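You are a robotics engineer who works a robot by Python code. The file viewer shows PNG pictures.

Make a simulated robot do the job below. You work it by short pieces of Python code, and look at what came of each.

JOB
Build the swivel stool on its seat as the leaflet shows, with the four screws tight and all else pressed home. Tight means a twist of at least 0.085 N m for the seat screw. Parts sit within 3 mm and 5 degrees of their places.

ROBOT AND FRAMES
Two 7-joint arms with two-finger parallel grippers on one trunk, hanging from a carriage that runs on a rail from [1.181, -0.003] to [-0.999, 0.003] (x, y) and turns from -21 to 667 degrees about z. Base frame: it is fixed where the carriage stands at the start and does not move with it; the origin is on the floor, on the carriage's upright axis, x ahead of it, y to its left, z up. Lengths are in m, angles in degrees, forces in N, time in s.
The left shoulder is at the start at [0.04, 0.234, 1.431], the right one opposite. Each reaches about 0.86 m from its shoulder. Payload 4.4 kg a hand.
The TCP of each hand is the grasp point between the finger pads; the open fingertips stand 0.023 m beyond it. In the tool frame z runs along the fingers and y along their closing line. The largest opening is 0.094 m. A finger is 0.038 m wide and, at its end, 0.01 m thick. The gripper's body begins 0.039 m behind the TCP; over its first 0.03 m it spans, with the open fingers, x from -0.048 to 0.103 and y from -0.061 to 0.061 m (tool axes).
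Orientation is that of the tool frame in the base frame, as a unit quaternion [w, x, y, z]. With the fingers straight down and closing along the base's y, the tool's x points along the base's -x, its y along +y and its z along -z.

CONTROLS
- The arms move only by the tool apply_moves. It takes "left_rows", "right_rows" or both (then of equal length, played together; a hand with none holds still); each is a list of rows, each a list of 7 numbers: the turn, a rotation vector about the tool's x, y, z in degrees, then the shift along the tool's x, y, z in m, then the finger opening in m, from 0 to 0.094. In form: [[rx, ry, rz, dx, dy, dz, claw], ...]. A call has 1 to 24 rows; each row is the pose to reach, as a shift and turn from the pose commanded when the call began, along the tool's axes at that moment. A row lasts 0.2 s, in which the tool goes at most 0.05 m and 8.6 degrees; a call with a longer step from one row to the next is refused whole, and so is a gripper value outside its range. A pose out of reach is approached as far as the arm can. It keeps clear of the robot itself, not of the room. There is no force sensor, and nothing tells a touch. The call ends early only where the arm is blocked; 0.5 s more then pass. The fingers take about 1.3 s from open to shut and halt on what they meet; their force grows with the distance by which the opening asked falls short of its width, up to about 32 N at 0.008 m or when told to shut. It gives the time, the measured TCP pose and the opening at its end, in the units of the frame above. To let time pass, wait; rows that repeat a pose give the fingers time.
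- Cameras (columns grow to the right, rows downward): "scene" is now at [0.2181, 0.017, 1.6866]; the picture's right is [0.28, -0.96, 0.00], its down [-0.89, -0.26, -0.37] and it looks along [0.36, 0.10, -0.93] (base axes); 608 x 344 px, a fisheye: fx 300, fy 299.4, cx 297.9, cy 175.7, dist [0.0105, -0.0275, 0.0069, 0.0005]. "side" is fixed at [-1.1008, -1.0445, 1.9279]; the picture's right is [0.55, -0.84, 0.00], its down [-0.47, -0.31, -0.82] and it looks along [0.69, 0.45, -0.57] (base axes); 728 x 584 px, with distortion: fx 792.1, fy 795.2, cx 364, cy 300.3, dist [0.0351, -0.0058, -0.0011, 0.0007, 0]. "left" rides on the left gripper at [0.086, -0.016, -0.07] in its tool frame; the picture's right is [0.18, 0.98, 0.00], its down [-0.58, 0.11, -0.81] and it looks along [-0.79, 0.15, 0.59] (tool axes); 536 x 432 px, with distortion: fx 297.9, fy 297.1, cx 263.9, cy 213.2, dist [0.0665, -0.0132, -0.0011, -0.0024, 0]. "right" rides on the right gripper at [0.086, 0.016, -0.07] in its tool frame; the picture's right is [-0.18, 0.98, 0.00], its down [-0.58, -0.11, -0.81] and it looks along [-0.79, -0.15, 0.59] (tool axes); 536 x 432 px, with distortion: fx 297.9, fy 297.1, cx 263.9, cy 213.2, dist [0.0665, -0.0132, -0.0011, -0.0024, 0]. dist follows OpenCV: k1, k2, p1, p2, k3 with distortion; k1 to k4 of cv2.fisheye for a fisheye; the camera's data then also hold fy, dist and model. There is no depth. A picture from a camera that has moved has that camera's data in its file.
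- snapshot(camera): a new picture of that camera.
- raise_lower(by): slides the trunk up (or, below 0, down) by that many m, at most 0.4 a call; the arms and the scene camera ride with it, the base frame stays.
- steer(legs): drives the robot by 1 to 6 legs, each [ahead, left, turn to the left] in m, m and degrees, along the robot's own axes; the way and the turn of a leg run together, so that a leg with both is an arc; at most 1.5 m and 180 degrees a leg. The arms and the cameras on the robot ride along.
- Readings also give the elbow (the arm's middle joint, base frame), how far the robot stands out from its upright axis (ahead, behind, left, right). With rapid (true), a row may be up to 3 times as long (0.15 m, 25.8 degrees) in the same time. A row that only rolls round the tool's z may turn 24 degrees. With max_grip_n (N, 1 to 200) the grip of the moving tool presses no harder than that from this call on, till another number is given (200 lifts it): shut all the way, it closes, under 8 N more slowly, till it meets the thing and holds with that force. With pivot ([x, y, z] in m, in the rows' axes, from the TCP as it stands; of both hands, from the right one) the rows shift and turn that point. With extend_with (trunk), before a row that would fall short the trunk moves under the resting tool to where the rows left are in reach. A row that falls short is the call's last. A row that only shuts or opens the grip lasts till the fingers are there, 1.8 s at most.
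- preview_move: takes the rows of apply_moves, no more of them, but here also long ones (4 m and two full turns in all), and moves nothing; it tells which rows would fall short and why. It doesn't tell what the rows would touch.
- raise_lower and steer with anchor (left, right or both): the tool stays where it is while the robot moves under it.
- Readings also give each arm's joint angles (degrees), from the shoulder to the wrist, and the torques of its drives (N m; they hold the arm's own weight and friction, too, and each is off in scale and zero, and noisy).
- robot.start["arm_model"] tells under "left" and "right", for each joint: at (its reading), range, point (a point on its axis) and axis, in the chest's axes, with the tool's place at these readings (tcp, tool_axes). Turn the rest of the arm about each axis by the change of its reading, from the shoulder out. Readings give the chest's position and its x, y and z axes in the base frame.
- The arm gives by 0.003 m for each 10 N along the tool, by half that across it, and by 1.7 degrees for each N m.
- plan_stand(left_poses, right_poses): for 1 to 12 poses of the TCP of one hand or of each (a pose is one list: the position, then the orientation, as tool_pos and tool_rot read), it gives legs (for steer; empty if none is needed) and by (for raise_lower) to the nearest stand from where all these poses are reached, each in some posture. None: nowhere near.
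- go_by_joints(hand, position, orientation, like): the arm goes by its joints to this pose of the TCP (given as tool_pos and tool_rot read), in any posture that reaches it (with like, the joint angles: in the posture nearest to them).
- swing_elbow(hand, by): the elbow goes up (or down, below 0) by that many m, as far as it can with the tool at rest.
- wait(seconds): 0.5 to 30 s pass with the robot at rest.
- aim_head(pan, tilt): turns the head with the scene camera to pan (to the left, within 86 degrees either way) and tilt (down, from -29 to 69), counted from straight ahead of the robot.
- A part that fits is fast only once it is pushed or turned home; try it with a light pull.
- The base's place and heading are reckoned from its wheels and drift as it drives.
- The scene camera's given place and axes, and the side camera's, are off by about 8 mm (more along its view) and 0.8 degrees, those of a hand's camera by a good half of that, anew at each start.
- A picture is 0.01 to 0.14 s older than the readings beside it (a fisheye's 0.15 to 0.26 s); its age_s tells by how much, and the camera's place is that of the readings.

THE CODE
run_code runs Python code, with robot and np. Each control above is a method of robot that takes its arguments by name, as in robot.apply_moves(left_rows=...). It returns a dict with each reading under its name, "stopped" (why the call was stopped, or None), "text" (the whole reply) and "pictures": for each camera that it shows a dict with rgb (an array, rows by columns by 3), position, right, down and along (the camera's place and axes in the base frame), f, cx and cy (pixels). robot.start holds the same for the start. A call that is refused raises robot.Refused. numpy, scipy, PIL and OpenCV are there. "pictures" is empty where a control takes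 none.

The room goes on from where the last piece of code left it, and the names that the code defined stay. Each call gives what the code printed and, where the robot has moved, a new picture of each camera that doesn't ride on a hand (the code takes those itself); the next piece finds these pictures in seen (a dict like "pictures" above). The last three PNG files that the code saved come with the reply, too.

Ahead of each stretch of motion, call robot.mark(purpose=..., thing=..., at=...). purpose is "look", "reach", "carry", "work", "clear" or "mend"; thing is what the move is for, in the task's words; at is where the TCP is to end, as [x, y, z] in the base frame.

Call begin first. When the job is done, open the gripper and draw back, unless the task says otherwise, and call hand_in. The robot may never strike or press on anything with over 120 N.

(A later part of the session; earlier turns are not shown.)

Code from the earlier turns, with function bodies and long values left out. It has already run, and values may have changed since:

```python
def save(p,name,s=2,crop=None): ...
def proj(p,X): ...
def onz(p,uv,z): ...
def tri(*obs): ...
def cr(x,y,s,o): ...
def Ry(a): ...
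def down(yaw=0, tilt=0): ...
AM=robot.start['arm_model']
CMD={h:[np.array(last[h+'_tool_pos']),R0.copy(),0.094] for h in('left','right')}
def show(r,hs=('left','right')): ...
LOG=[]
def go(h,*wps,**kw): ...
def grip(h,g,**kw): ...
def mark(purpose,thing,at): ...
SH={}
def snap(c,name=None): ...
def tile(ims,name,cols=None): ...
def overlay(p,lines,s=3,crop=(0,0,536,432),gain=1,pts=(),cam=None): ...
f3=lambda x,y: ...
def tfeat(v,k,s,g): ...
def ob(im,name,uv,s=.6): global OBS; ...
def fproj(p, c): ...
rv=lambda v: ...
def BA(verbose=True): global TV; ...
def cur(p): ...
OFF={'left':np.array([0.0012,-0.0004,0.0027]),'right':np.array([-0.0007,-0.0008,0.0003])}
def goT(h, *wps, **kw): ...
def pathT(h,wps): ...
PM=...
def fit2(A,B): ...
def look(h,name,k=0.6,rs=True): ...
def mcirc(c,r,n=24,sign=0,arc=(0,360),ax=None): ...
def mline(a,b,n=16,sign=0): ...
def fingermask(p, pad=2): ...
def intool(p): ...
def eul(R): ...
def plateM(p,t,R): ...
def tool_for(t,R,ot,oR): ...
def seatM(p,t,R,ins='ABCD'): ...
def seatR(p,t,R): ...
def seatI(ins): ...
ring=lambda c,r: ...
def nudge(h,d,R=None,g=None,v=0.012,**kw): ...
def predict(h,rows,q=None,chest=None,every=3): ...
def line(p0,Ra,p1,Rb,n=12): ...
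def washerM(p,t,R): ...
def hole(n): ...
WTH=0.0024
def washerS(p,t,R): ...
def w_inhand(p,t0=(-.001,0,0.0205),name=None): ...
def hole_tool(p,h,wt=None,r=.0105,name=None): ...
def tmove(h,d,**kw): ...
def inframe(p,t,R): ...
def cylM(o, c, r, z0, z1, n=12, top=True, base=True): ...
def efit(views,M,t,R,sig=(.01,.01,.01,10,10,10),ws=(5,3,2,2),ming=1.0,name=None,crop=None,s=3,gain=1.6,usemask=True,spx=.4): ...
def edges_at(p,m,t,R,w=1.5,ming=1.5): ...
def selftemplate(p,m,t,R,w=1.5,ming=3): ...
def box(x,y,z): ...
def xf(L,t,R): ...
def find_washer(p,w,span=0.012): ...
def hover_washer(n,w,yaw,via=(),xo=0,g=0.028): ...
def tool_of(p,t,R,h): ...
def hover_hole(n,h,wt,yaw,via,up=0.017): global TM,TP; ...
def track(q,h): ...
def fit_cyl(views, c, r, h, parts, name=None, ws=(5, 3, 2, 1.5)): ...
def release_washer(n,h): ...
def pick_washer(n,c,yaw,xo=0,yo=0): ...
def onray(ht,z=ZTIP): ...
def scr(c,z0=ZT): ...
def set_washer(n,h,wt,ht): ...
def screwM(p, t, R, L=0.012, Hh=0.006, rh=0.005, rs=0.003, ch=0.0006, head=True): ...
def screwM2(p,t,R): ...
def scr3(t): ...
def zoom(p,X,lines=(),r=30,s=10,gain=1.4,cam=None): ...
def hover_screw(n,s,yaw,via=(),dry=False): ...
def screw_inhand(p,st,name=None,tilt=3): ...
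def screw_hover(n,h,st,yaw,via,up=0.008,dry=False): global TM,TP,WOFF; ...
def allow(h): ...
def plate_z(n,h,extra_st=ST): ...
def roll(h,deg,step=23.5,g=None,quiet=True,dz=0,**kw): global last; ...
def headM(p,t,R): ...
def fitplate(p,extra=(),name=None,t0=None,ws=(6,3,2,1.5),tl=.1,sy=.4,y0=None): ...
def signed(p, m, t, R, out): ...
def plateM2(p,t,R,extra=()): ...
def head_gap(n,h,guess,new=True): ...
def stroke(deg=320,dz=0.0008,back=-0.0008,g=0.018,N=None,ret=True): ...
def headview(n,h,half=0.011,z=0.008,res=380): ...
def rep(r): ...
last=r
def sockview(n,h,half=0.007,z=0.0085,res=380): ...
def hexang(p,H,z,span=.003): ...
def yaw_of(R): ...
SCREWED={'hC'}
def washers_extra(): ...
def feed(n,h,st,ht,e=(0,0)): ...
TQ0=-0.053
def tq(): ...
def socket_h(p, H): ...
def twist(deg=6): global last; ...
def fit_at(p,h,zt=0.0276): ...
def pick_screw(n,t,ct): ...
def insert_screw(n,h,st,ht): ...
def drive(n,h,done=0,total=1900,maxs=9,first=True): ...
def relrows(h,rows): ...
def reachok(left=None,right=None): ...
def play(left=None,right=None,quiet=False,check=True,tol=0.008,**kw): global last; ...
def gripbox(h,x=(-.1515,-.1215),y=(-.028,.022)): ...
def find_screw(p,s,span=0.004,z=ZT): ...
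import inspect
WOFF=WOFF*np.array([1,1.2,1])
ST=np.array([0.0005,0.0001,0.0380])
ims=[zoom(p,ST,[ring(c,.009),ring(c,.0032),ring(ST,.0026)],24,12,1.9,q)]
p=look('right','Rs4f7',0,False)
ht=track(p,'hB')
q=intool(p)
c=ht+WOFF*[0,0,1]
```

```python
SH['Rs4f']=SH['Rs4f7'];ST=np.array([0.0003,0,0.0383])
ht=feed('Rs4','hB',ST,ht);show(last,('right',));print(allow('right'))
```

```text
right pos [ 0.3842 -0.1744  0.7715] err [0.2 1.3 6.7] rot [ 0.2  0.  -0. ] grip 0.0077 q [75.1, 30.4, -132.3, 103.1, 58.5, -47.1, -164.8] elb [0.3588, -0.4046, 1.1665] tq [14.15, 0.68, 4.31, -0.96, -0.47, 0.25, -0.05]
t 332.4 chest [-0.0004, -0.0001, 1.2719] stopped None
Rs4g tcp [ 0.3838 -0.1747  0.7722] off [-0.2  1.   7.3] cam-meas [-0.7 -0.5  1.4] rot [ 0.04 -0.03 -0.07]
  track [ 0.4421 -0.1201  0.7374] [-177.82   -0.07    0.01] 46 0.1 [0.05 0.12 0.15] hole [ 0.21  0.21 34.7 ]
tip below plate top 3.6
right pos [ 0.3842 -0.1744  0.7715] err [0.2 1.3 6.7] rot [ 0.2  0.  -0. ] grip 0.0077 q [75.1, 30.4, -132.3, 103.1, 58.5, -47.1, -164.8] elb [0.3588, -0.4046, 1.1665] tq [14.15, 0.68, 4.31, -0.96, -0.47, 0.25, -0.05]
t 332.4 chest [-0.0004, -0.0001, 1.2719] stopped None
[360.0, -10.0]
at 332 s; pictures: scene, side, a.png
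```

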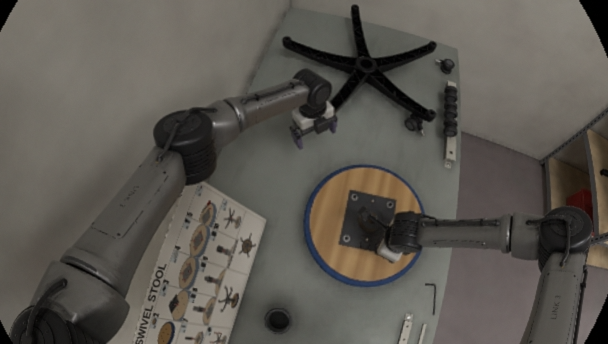

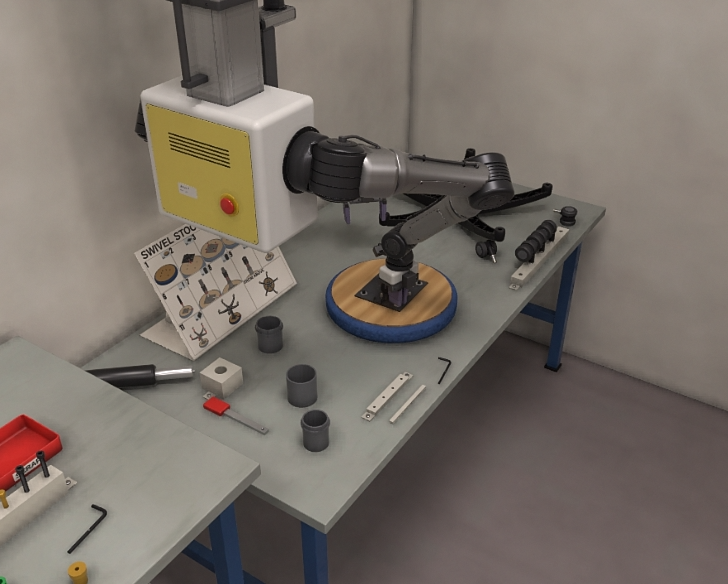

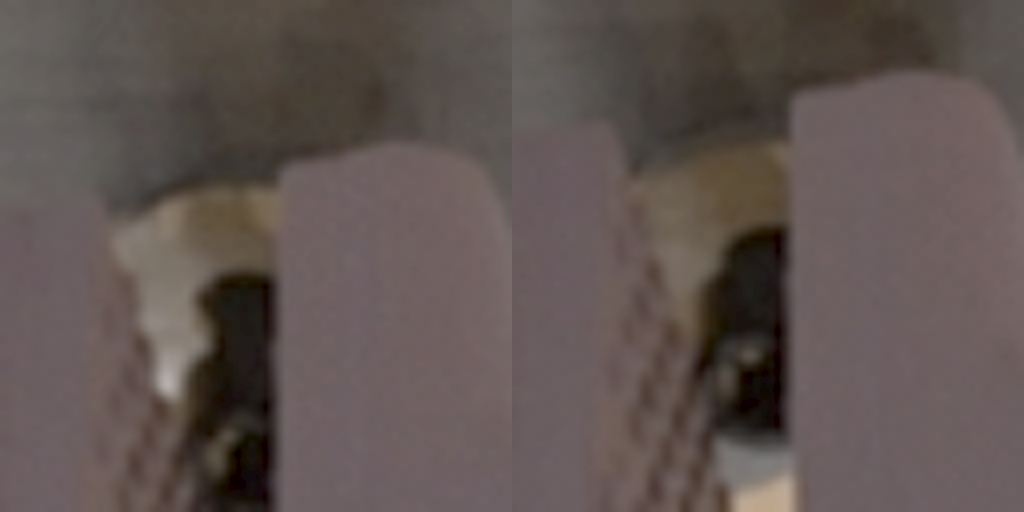

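```python
mark('work','seat screw',CMD['right'][0]+OFF['right'])
roll('right',340,dz=-0.0008);print('tq',tq());show(last,('right',))
go('right',(CMD['right'][0]-[0,0,0.0015],None,0.018),quiet=True)
back=min(-allow('right')[1]-8,335);roll('right',-back,dz=0.0018)
p=cur(snap('right','Rs4k0'));t,R,i=fit_at(p,'hB');ht=tool_of(p,t,R,'hB');H=t+R@np.r_[PM['hB'],0]
print('hole in tool',np.round(ht*1e3,1),i,'head top %.1f'%(socket_h(p,H)*1e3));show(last,('right',))
p2=cur(SH['Rs3k0']);t2,R2,_=fit_at(p2,'hD');H2=t2+R2@np.r_[PM['hD'],0];print('third screw at this stage',socket_h(p2,H2))
tile([zoom(p,H+[0,0,.005],[],26,10,1.8),zoom(p2,H2+[0,0,.005],[],26,10,1.8)],'a.png')
```

```text
tq -0.017000000000000008
right pos [ 0.3829 -0.1751  0.771 ] err [-1.1  0.6  5.4] rot [-0.2 -0.1 -0.2] grip 0.0077 q [19.8, 33.0, -54.2, 102.7, 35.2, -87.7, 136.4] elb [0.1684, -0.4173, 0.9685] tq [10.47, 3.72, 5.12, 3.98, -0.4, 0.38, -0.07]
t 336.0 chest [-0.0004, 0.0001, 1.2723] stopped None
hole in tool [ 1.  -0.3 28.2] {'n': 62, 'med': 0.1, 'sd': array([0.04, 0.09, 0.11, 0.04, 0.05, 0.09])} head top 9.0
right pos [ 0.3816 -0.1753  0.7643] err [-2.4  0.4  2. ] rot [-0.1 -0.3 -0. ] grip 0.0175 q [73.8, 30.6, -131.5, 102.3, 57.6, -47.4, -160.1] elb [0.3547, -0.4034, 1.1575] tq [17.15, 0.88, 6.01, 1.91, -0.05, 0.09, -0.02]
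t 340.5 chest [0.0003, 0.0006, 1.2721] stopped None
third screw at this stage 0.009800000000000015
at 341 s; pictures: scene, side, a.png
```

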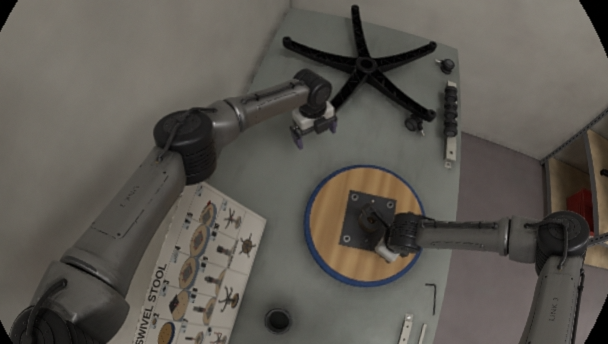

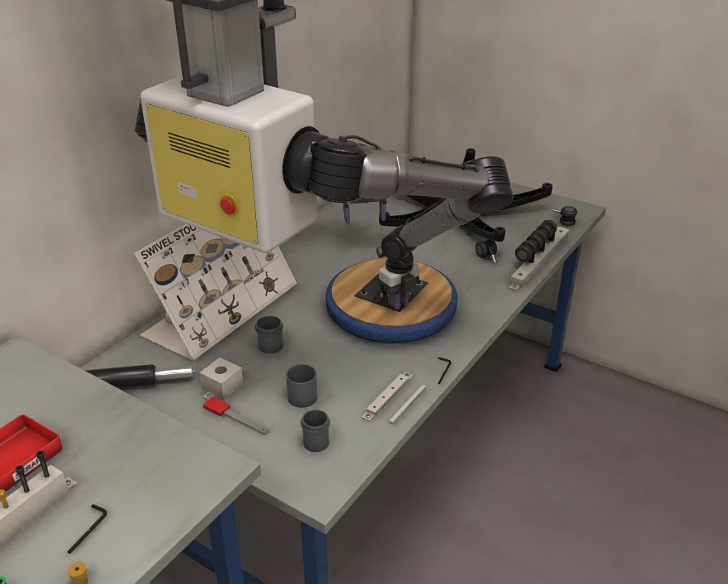

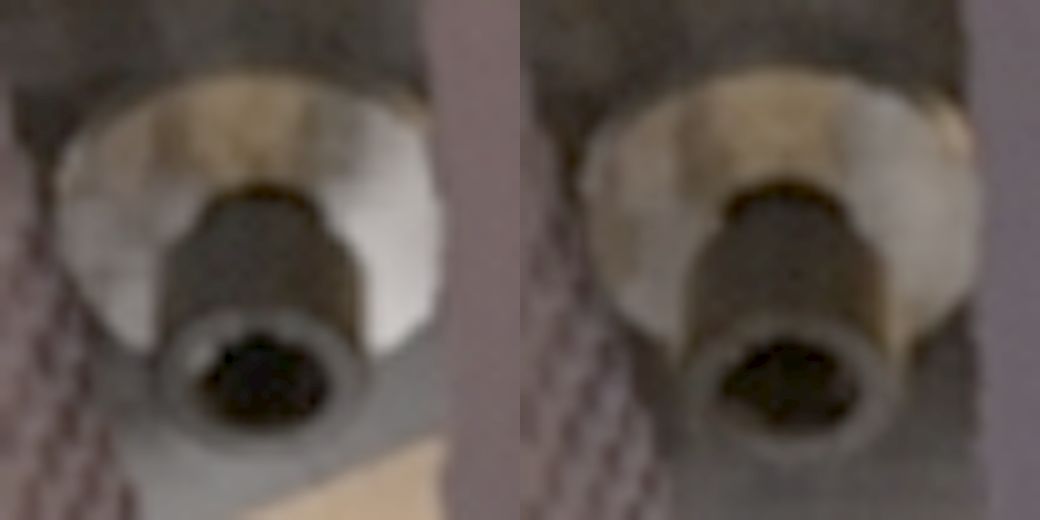

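```python
grip('right',0.0,quiet=True);d=min(340,allow('right')[0]-8);roll('right',d,dz=0.0007);print(d,tq())
done=drive('Rs4','hB',done=340+d,total=1900,maxs=3,first=False)
```

```text
340 -0.037
  hole in tool [-0.5 -0.3 28.7] 0.11 head top 8.0
turned 1020 tq 0.03 z 0.764 grip 0.0085 elbow [0.162, -0.4121, 0.9653]
  hole in tool [-0.2 -0.1 28. ] 0.09 head top 7.1
turned 1360 tq -0.01 z 0.7647 grip 0.0085 elbow [0.1573, -0.4075, 0.9641]
  hole in tool [ 0.5 -0.3 27.1] 0.11 head top 6.2
turned 1700 tq 0.00 z 0.7637 grip 0.0086 elbow [0.1525, -0.4042, 0.9569]
at 373 s; pictures: scene, side, a.png
```

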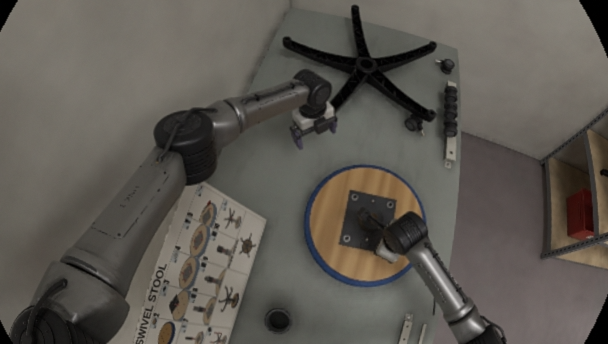

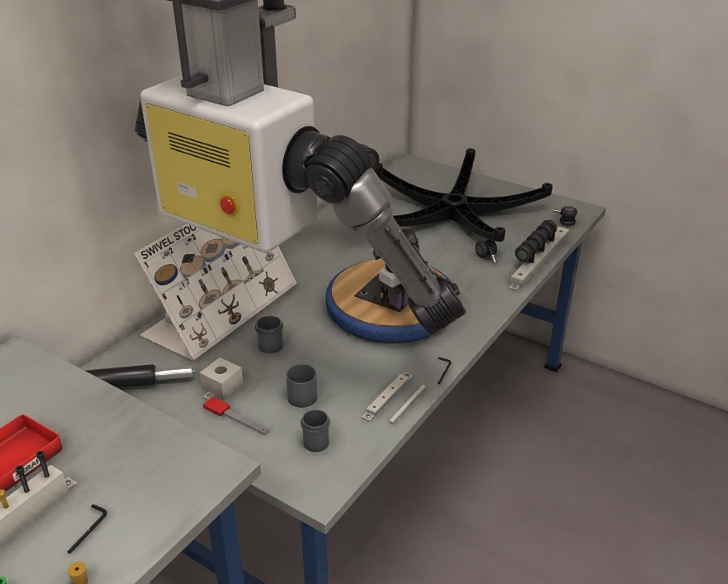

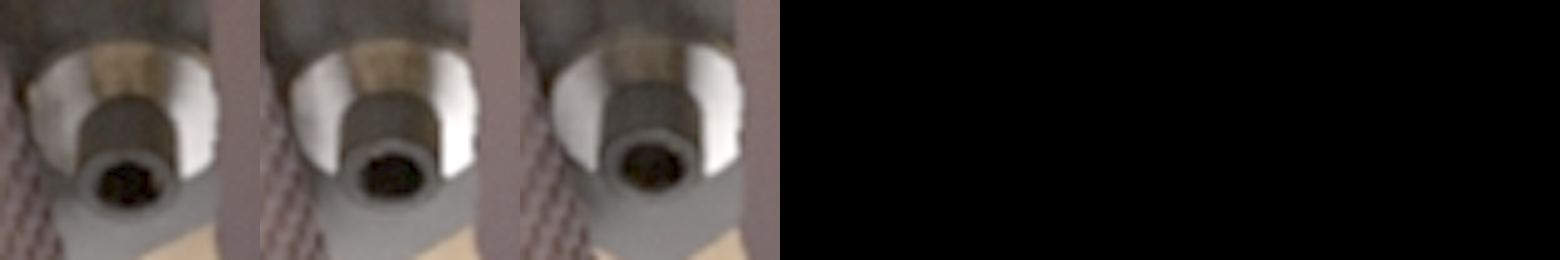

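```python
for n,h in (('Rs2','hA'),('Rs3','hD')):
    out=[]
    for k in range(6):
        if n+'k%d'%k in SH:
            p2=cur(SH[n+'k%d'%k]);t2,R2,_=fit_at(p2,h);out.append(round(socket_h(p2,t2+R2@np.r_[PM[h],0])*1e3,1))
    print(n,out)
print(allow('right'));show(last,('right',))
for r,c in LOG[-60:]:
    if r['t']>250 and r['t']<312: print(r['t'],r['right_gripper_width'],round(r['right_joint torques'][6]-TQ0,2),r['right_joint angles'][6])
```

```text
Rs2 [np.float64(9.1), np.float64(8.5), np.float64(7.5), np.float64(6.8), np.float64(6.1), np.float64(5.4)]
Rs3 [np.float64(9.8), np.float64(8.9), np.float64(8.2), np.float64(7.2), np.float64(5.7)]
[70.0, -360.0]
right pos [ 0.384  -0.1741  0.7637] err [0.  1.5 3. ] rot [-0.3  0.1 -0.3] grip 0.0086 q [16.5, 30.6, -49.6, 101.6, 32.2, -89.1, 153.1] elb [0.1525, -0.4042, 0.9569] tq [12.63, 3.73, 5.76, 8.06, 0.03, -0.19, -0.05]
t 372.5 chest [0.0002, -0.0002, 1.2714] stopped None
251.6 0.0088 0.06 -160.2
253.0 0.0088 -0.01 -160.9
253.8 0.0088 0.02 -161.1
254.9 0.0085 -0.04 -161.6
258.5 0.0085 0.04 150.5
259.3 0.0184 -0.03 150.5
263.0 0.0184 -0.01 -157.2
263.9 0.009 0.0 -157.2
267.7 0.0089 0.01 155.0
268.4 0.0177 -0.03 155.0
272.0 0.0177 0.03 -152.4
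273.0 0.0083 -0.03 -152.4
276.7 0.0083 -0.04 160.4
277.5 0.0186 -0.02 160.2
281.0 0.0186 0.06 -147.6
281.8 0.009 0.01 -147.5
286.0 0.009 0.06 164.0
287.7 0.0181 -0.01 163.9
291.3 0.0181 0.04 -143.0
292.1 0.0081 -0.01 -142.9
295.7 0.0081 -0.04 166.3
296.6 0.0184 -0.02 166.3
299.3 0.0184 -0.02 -30.3
300.0 0.0076 0.01 -30.4
302.4 0.0087 0.11 146.9
309.5 0.0236 0.05 167.1
at 373 s; pictures: none, as the robot has not moved
```

```python
for k in range(4):
    twist(12);print('  grip',last['right_gripper_width'])
    if tq()>0.14: break
```

```text
slow twist tq 0.043 [50.0, -360.0]
  grip 0.0086
slow twist tq -0.067 [40.0, -360.0]
  grip 0.0086
slow twist tq -0.037 [30.0, -360.0]
  grip 0.0086
slow twist tq 0.023 [20.0, -360.0]
  grip 0.0086
at 377 s; pictures: scene, side
```

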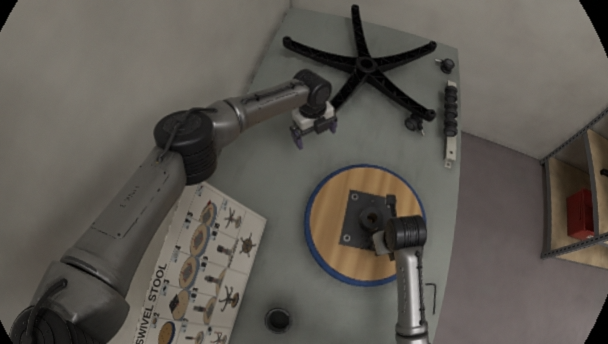

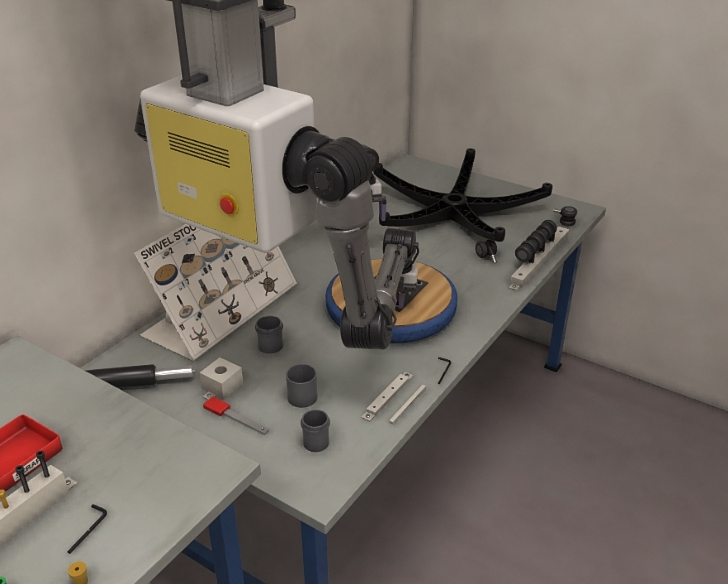

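```python
grip('right',0.018,quiet=True);roll('right',-270,dz=-0.0007)
p=cur(snap('right','Rs4k4'));t,R,i=fit_at(p,'hB');ht=tool_of(p,t,R,'hB');H=t+R@np.r_[PM['hB'],0]
print('hole in tool',np.round(ht*1e3,1),i,'head top %.1f'%(socket_h(p,H)*1e3),allow('right'))
tile([zoom(p,H+[0,0,.005],[],26,10,1.8)],'a.png')
if np.linalg.norm(ht[:2])<0.003 and 0.0258<ht[2]<0.0305:
    grip('right',0.0,quiet=True);print(last['right_gripper_width']);roll('right',175,dz=0.0003);print(tq(),last['right_gripper_width'])
    twist(6);print(last['right_gripper_width']);twist(6);print(last['right_gripper_width'])
```

```text
hole in tool [ 0.5 -0.1 26.8] {'n': 96, 'med': 0.19, 'sd': array([0.06, 0.09, 0.06, 0.07, 0.06, 0.07])} head top 6.2 [290.0, -150.0]
0.0084
0.063 0.008
slow twist tq 0.103 [110.0, -330.0]
0.008
slow twist tq 0.003 [100.0, -340.0]
0.0081
at 387 s; pictures: scene, side, a.png
```

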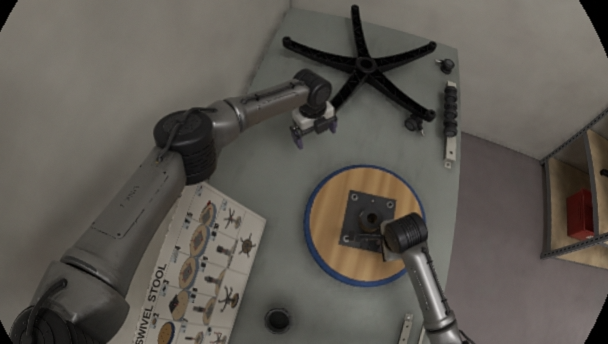

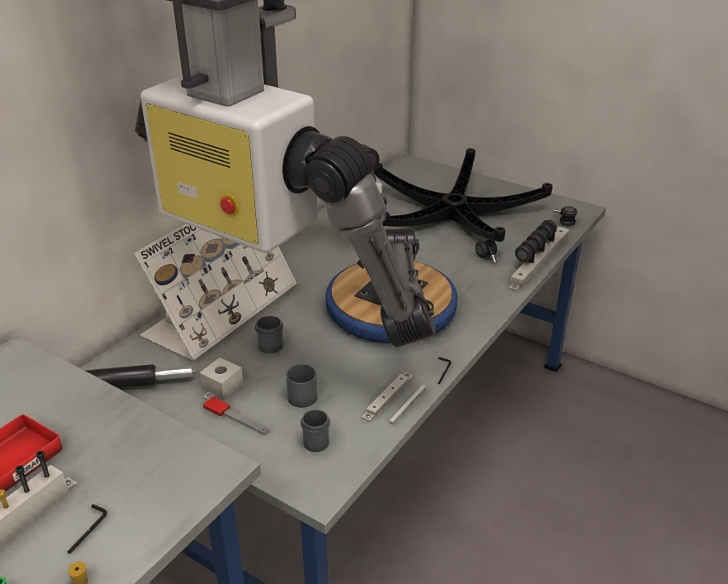

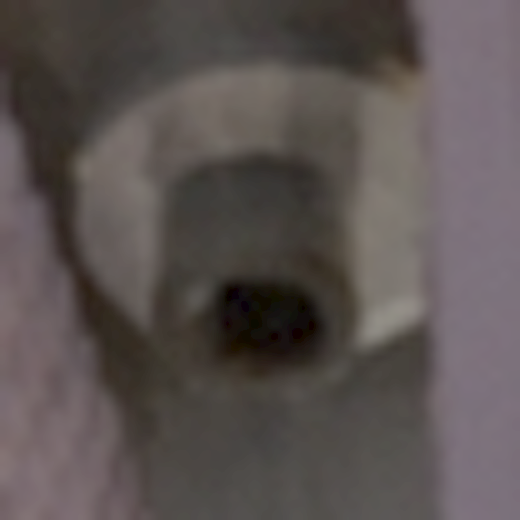

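```python
for k in range(9):
    twist(7);print('  grip',last['right_gripper_width'])
    if tq()>0.145: break
```

```text
slow twist tq 0.123 [90.0, -350.0]
  grip 0.0084
slow twist tq 0.133 [90.0, -350.0]
  grip 0.0084
slow twist tq 0.063 [80.0, -360.0]
  grip 0.0089
slow twist tq -0.047 [70.0, -360.0]
  grip 0.0088
slow twist tq 0.063 [70.0, -360.0]
  grip 0.0088
slow twist tq 0.063 [60.0, -360.0]
  grip 0.0085
slow twist tq 0.033 [50.0, -360.0]
  grip 0.0086
slow twist tq 0.103 [50.0, -360.0]
  grip 0.0086
slow twist tq 0.113 [40.0, -360.0]
  grip 0.0087
at 395 s; pictures: scene, side
```

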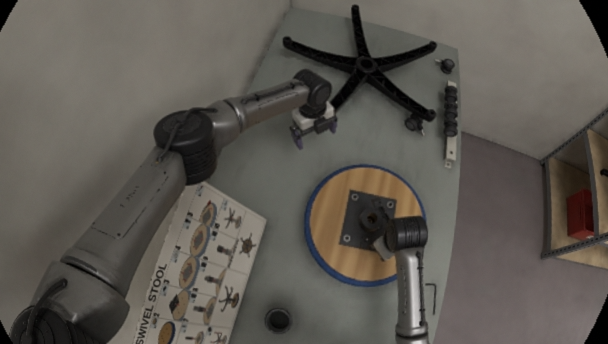

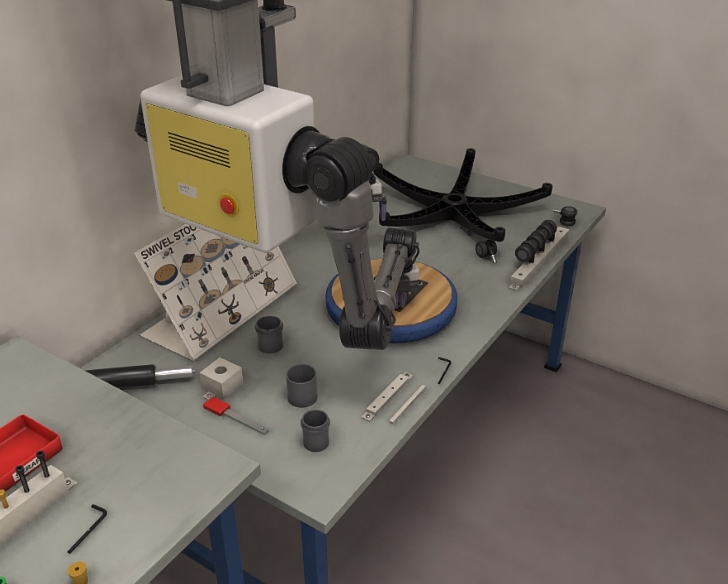

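```python
twist(5);print('  grip',last['right_gripper_width']);show(last)
save(seen['side'],'a.png',3,(60,300,400,480))
```

```text
slow twist tq 0.143 [30.0, -360.0]
  grip 0.0088
left pos [0.6207 0.0874 0.8269] err [ 0.7 -2.6  1.9] rot [0.  0.  0.1] grip 0.0941 q [64.1, 8.1, -88.4, 40.9, 84.3, -71.5, -103.3] elb [0.3768, 0.2567, 1.1085] tq [23.97, -1.62, 7.0, 2.06, 0.07, -0.2, 0.24]
right pos [ 0.3827 -0.1731  0.764 ] err [-1.3  2.5  2.9] rot [0.  0.2 0.2] grip 0.0088 q [0.5, 7.2, -16.6, 101.7, 7.5, -100.2, 155.5] elb [0.0726, -0.2742, 0.9008] tq [9.4, 0.07, 2.34, 6.88, -0.43, 0.44, 0.09]
t 395.7 chest [0.0011, 0.0014, 1.2733] stopped None
at 396 s; pictures: scene, side, a.png
```

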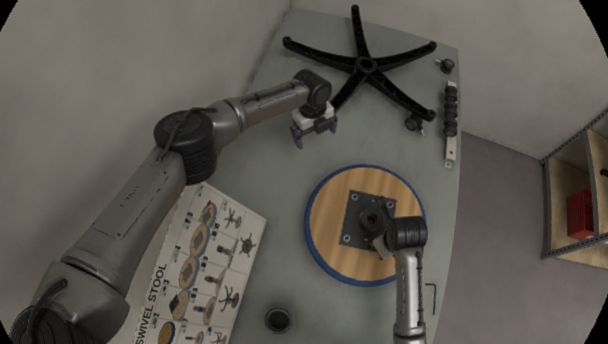

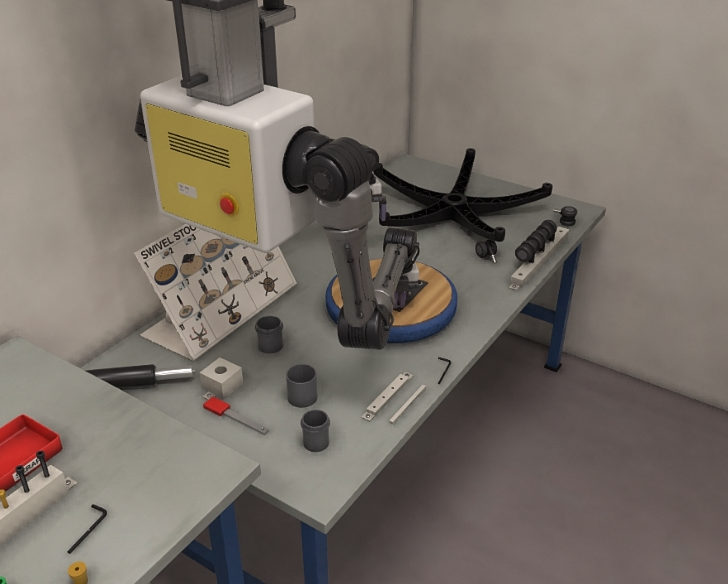

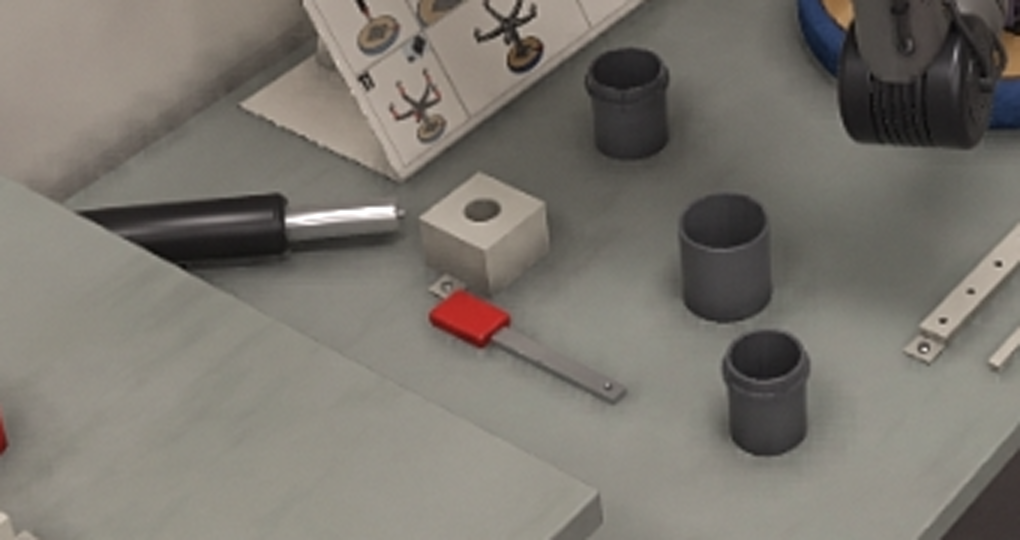

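```python
SCREWED.append('hB') if isinstance(SCREWED,list) else SCREWED.add('hB')
print(SCREWED,yaw_of(CMD['right'][1]),AM['right']['range'])
ims=[]
for n in ['Rv2','Rs4z']:
    p=SH[n];print(n,p['tcp'],proj(cur(p),np.array([[-0.133,-0.136,.685],[-.136,0,.69]])))
    ims.append(overlay(p,[],1.45,gain=1.3))
tile(ims,'a.png')
```

```text
{'hC', 'hD', 'hA', 'hB'} -137.65848689992563 [[-66.0, 170.0], [-23.0, 147.0], [-147.0, 147.0], [2.0, 144.0], [-164.0, 164.0], [-115.0, 115.0], [-172.0, 172.0]]
Rv2 [-0.0535 -0.106   0.7867] [[ 102.4435    1.6191]
 [ 308.7759 -461.8831]]
Rs4z [-0.119  -0.0437  0.7571] [[ 136.8849 -178.7791]
 [ 321.7617  147.5053]]
at 396 s; pictures: a.png
```

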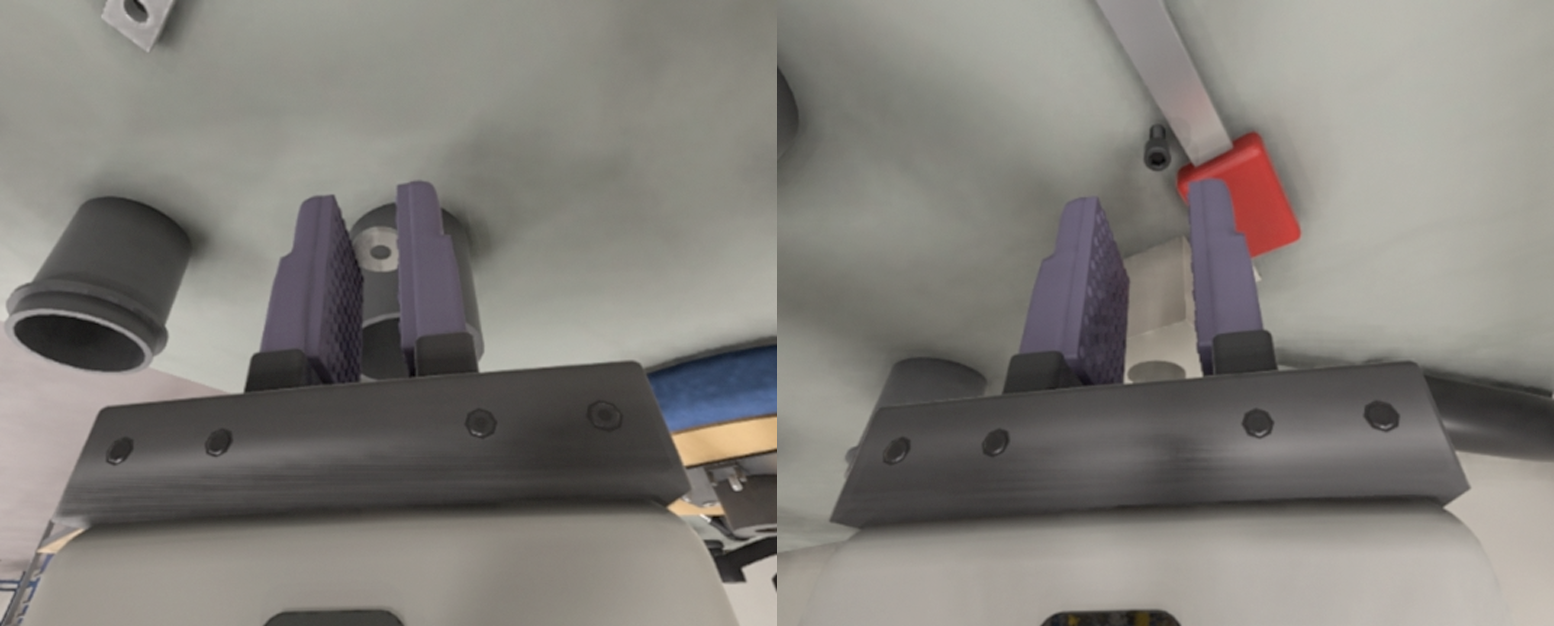

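```python
P0=CMD['right'][0]+OFF['right']
wps=[(P0+[0,0,.05],None,0.03,0.03),((0.15,-0.15,0.84),down(245),0.04),((-0.07,-0.14,0.82),down(268),0.04),((-0.133,-0.14,0.775),down(271),0.04),((-0.133,-0.14,0.755),None,None,0.02)]
rows=pathT('right',wps);o=predict('right',rows,every=2);print(reachok(None,rows))
sv=list(CMD['right']);CMD['right']=list(rows[-1])
r2=pathT('right',[((-0.133,-0.14,0.704),None,None),((-0.133,-0.14,0.80),None,None),((0.1,-0.13,0.85),down(320),None),((0.39,-0.121,0.83),down(2),None),((0.39,-0.121,0.765),None,None)])
CMD['right']=sv
print('back');o2=predict('right',r2,q=o[-1][0],every=2)
```

```text
1 [   1.    7.  -16.  106.    8. -105.  156.] elb [ 0.08 -0.27  0.9 ] short 0.0
3 [  -6.   10.  -19.  118.    8. -109.  155.] elb [ 0.03 -0.29  0.9 ] short 0.0
5 [ -17.   14.  -24.  130.    6. -109.  153.] elb [-0.04 -0.31  0.91] short 0.0
7 [ -28.   19.  -31.  138.    1. -105.  152.] elb [-0.1  -0.34  0.94] short 0.0
9 [-39.  26. -39. 141.  -7. -96. 151.] elb [-0.16 -0.38  0.99] short 0.0
11 [-49.  32. -47. 139. -18. -86. 152.] elb [-0.19 -0.41  1.04] short 0.0
13 [-55.  35. -53. 131. -28. -75. 155.] elb [-0.21 -0.43  1.07] short 0.0
15 [-55.  34. -55. 121. -32. -67. 159.] elb [-0.22 -0.42  1.07] short 0.0
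16 [-54.  33. -55. 119. -31. -67. 159.] elb [-0.21 -0.42  1.07] short 0.0
(True, 'every row is in reach')
back
1 [-52.  32. -54. 113. -30. -63. 160.] elb [-0.21 -0.41  1.05] short 0.0
3 [-56.  35. -55. 125. -33. -70. 158.] elb [-0.22 -0.43  1.08] short 0.0
5 [-49.  36. -57. 134. -26. -81. 141.] elb [-0.19 -0.43  1.05] short 0.0
7 [-38.  36. -58. 140. -16. -91. 124.] elb [-0.14 -0.43  1.01] short 0.0
9 [ -24.   34.  -57.  142.   -4. -101.  108.] elb [-0.08 -0.42  0.97] short 0.0
11 [ -11.   32.  -54.  139.    9. -106.   95.] elb [-0.   -0.41  0.95] short 0.0
13 [   2.   31.  -51.  131.   21. -106.   81.] elb [ 0.07 -0.4   0.94] short 0.0
15 [  13.   29.  -51.  120.   29. -103.   67.] elb [ 0.14 -0.39  0.95] short 0.0
17 [ 21.  26. -52. 106.  33. -98.  53.] elb [ 0.18 -0.38  0.96] short 0.0
19 [ 20.  25. -54.  98.  30. -90.  50.] elb [ 0.18 -0.37  0.95] short 0.0
at 396 s; pictures: scene, side
```

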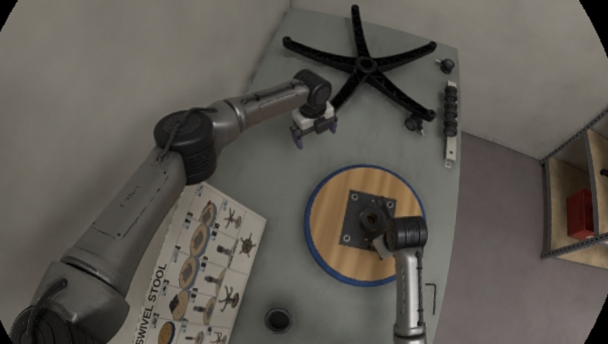

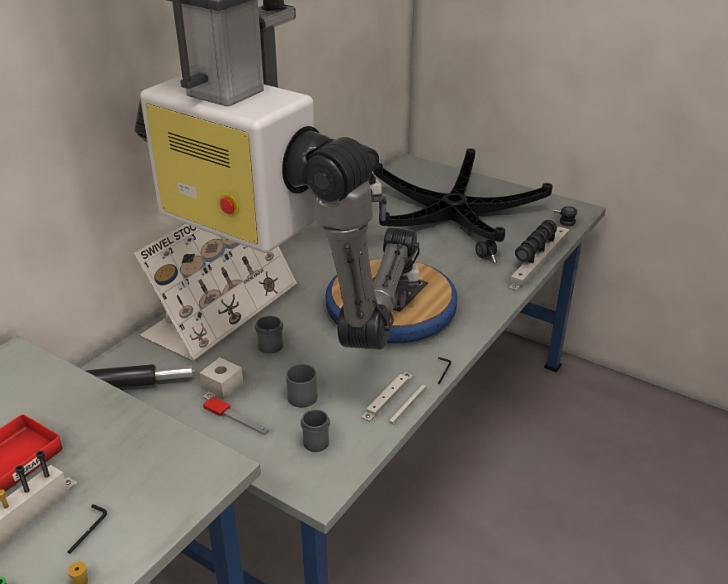

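```python
mark('clear','seat screw',P0+[0,0,.05])
grip('right',0.02,quiet=True)
mark('reach','lever',(-0.133,-0.14,0.704))
wps=[(P0+[0,0,.055],None,0.02,0.03),((0.15,-0.15,0.835),down(245),0.036),((-0.07,-0.14,0.815),down(268),0.036),((-0.133,-0.14,0.785),down(271),0.036),((-0.133,-0.14,0.755),None,None,0.02)]
goT('right',*wps)
p=look('right','Rl1');save(p,'a.png',2)
```

```text
right pos [-0.134  -0.1377  0.7554] err [-1.3  3.8  3. ] rot [-0.2 -0.1 -0.2] grip 0.0354 q [-55.9, 31.9, -53.4, 119.7, -32.4, -66.6, 157.9] elb [-0.2243, -0.4148, 1.0716] tq [-12.06, 1.3, -3.66, 4.92, -0.18, 0.22, 0.0]
t 400.5 chest [0.0016, 0.001, 1.2731] stopped None
Rl1 tcp [-0.1337 -0.1377  0.7559] off [-1.   3.8  3.5] cam-meas [ 0.5 -0.   1. ] rot [-0.39 -0.22 -0.11]
at 400 s; pictures: scene, side, a.png
```

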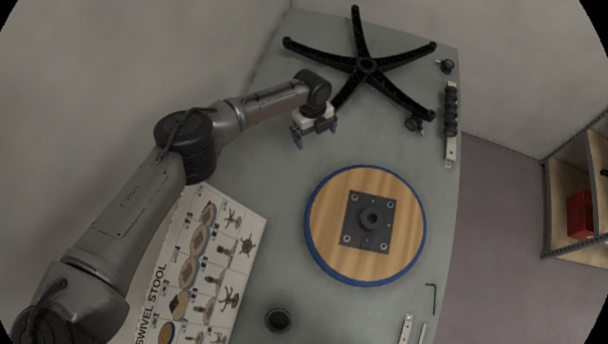

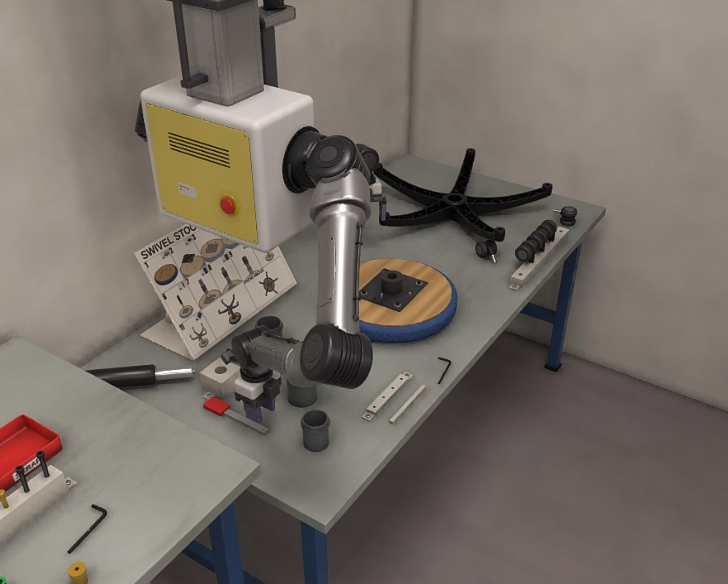

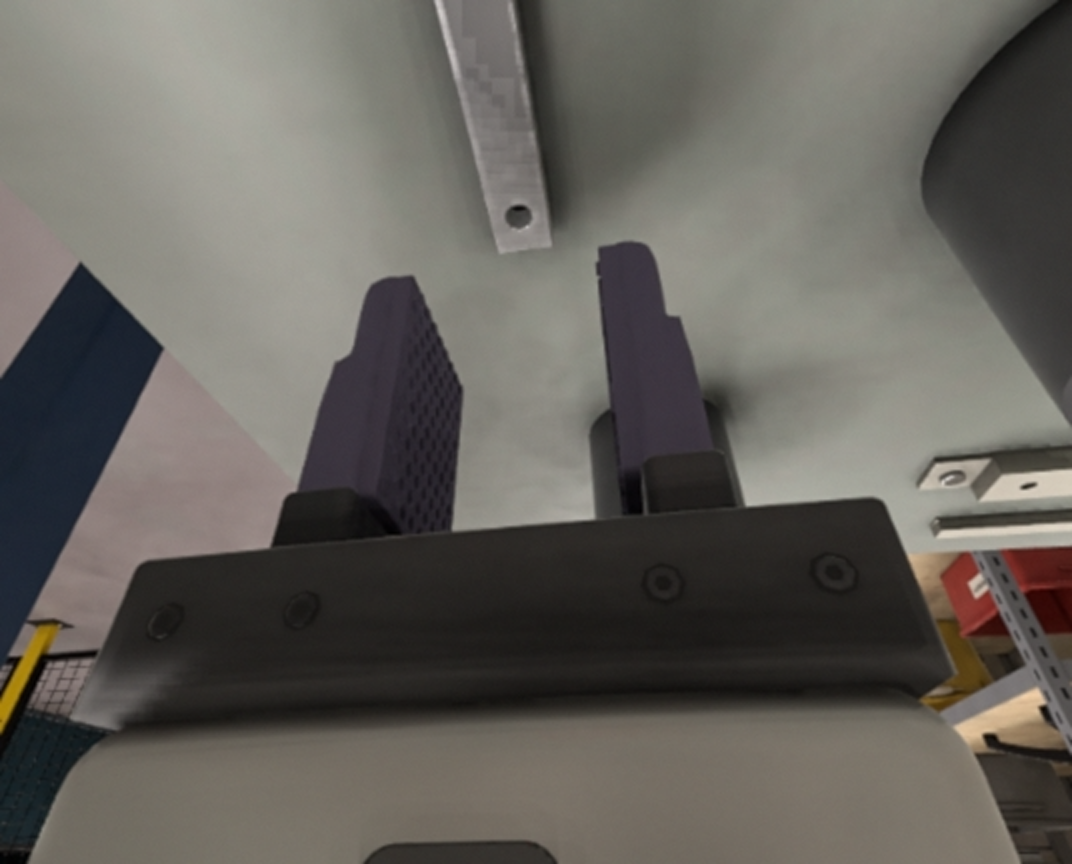

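```python
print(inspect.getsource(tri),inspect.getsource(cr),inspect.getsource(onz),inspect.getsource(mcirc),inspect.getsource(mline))
tile([overlay(SH['Rl1'],[],12,(235,85,290,135),1.2),overlay(SH['Rv2'],[],12,(65,0,130,50),1.2)],'a.png')
```

```text
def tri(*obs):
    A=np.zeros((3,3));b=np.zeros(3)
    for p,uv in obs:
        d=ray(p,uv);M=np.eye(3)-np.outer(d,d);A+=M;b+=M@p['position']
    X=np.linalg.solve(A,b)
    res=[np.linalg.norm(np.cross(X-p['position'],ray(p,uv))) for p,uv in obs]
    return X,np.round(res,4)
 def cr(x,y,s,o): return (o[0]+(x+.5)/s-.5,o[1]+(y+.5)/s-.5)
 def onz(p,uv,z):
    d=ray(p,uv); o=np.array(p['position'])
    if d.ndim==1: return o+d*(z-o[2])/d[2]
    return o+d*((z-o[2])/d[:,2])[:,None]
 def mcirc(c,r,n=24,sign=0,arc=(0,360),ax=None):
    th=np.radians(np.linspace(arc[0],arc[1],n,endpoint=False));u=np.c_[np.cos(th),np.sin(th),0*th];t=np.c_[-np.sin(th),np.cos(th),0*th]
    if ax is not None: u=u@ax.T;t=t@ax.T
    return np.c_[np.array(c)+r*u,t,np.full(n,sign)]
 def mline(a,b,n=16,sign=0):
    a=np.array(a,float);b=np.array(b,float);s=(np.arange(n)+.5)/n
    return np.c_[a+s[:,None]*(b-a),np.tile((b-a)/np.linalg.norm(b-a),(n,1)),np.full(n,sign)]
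at 400 s; pictures: a.png
```

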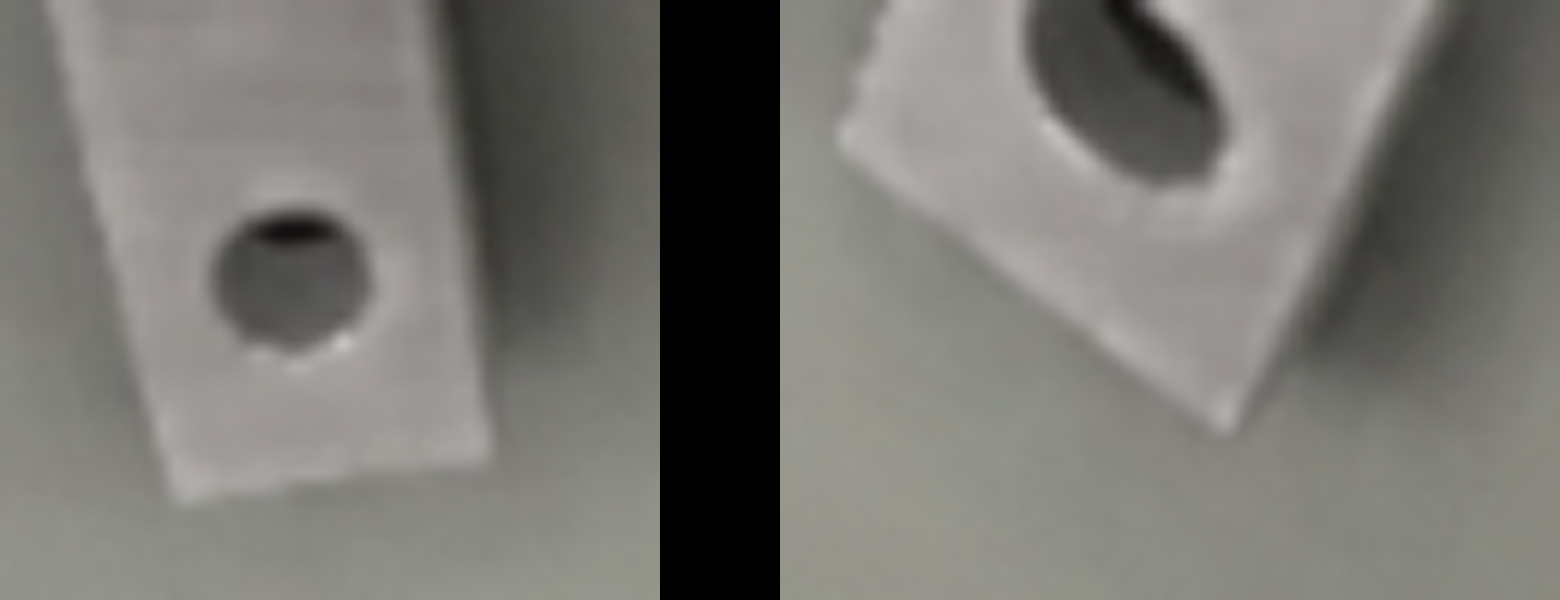

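```python
a=cur(SH['Rl1']);b=cur(SH['Rv2']);c=cur(SH['Rs4z'])
A=lambda x,y:cr(x,y,12,(235,85));B=lambda x,y:cr(x-780,y,12,(65,0))
print(tri((a,A(172,507)),(b,B(836,145))),tri((a,A(494,462)),(b,B(1230,441))))
for z in (0.685,0.688):
    print(z,onz(a,A(172,507),z),onz(a,A(494,462),z),'hole',onz(a,A(291,277),z),'d',np.linalg.norm(onz(a,A(208,281),z)-onz(a,A(375,273),z)),'far',onz(a,(217.5,0),z),onz(a,(258,0),z))
for z in (0.688,0.691):
    C=lambda x,y:((x-777)/1.45,y/1.45)
    print(z,[onz(c,C(*u),z) for u in ((1093,0),(1164,0),(1196,165),(1232,149),(1176,172),(1260,131),(1302,238))])
tile([overlay(SH['Rs4z'],[],5,(200,0,380,200),1.2)],'a.png')
```

```text
(array([-0.141 , -0.1432,  0.6986]), array([0.0001, 0.0001])) (array([-0.1268, -0.1447,  0.6968]), array([0.0001, 0.0001]))
0.685 [-0.1434 -0.1536  0.685 ] [-0.1276 -0.1537  0.685 ] hole [-0.1354 -0.1421  0.685 ] d 0.007641881174340565 far [-0.1429 -0.0911  0.685 ] [-0.1267 -0.0937  0.685 ]
0.688 [-0.1428 -0.1513  0.688 ] [-0.1274 -0.1514  0.688 ] hole [-0.135  -0.1401  0.688 ] d 0.00748224742493464 far [-0.1424 -0.0901  0.688 ] [-0.1265 -0.0927  0.688 ]
0.688 [array([-0.1275, -0.0915,  0.688 ]), array([-0.1445, -0.0816,  0.688 ]), array([-0.1288, -0.0301,  0.688 ]), array([-0.1432, -0.0294,  0.688 ]), array([-0.1208, -0.0313,  0.688 ]), array([-0.1544, -0.0309,  0.688 ]), array([-0.1529,  0.0286,  0.688 ])]
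0.691 [array([-0.1283, -0.0921,  0.691 ]), array([-0.145 , -0.0825,  0.691 ]), array([-0.1297, -0.0321,  0.691 ]), array([-0.1437, -0.0314,  0.691 ]), array([-0.1218, -0.0332,  0.691 ]), array([-0.1547, -0.0329,  0.691 ]), array([-0.1533,  0.0254,  0.691 ])]
at 400 s; pictures: a.png
```

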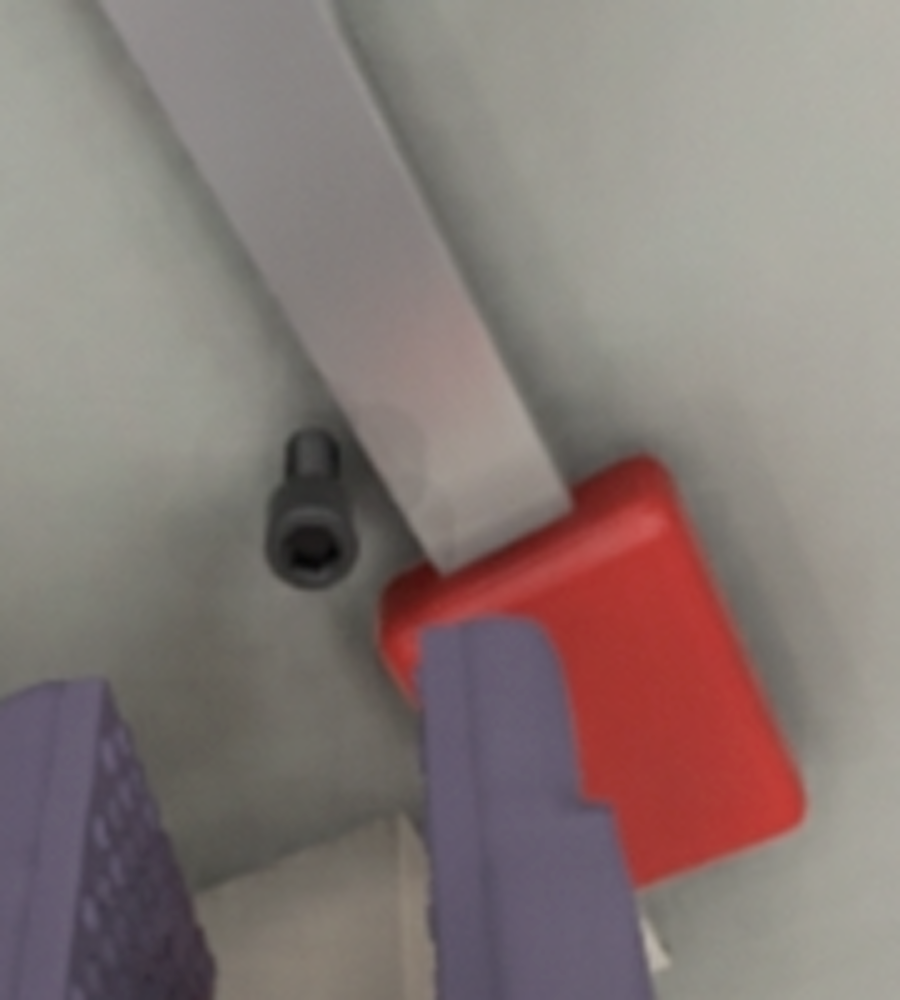

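```python
S=[snap('side') for k in range(6)];s=dict(S[0]);s['rgb']=np.mean([x['rgb'] for x in S],0).round().astype(np.uint8);SH['Sl']=s
L=[[onz(a,A(172,507),z),onz(a,A(494,462),z),onz(a,(258,0),z),onz(a,(217.5,0),z),onz(a,A(172,507),z)] for z in (0.685,0.6975)]
tile([overlay(s,[],16,(195,385,285,445),1.3),overlay(s,L,16,(195,385,285,445),1.3)],'a.png',1)
print([k for k in SH if k[0]=='L' or k[0]=='S'])
```

```text
['L0', 'L1', 'L2', 'L3', 'L4', 'L5', 'L6', 'L7', 'L8', 'L9', 'L10', 'L11', 'L12', 'L13', 'L14', 'L15', 'L16', 'L17', 'Sl']
at 400 s; pictures: a.png
```

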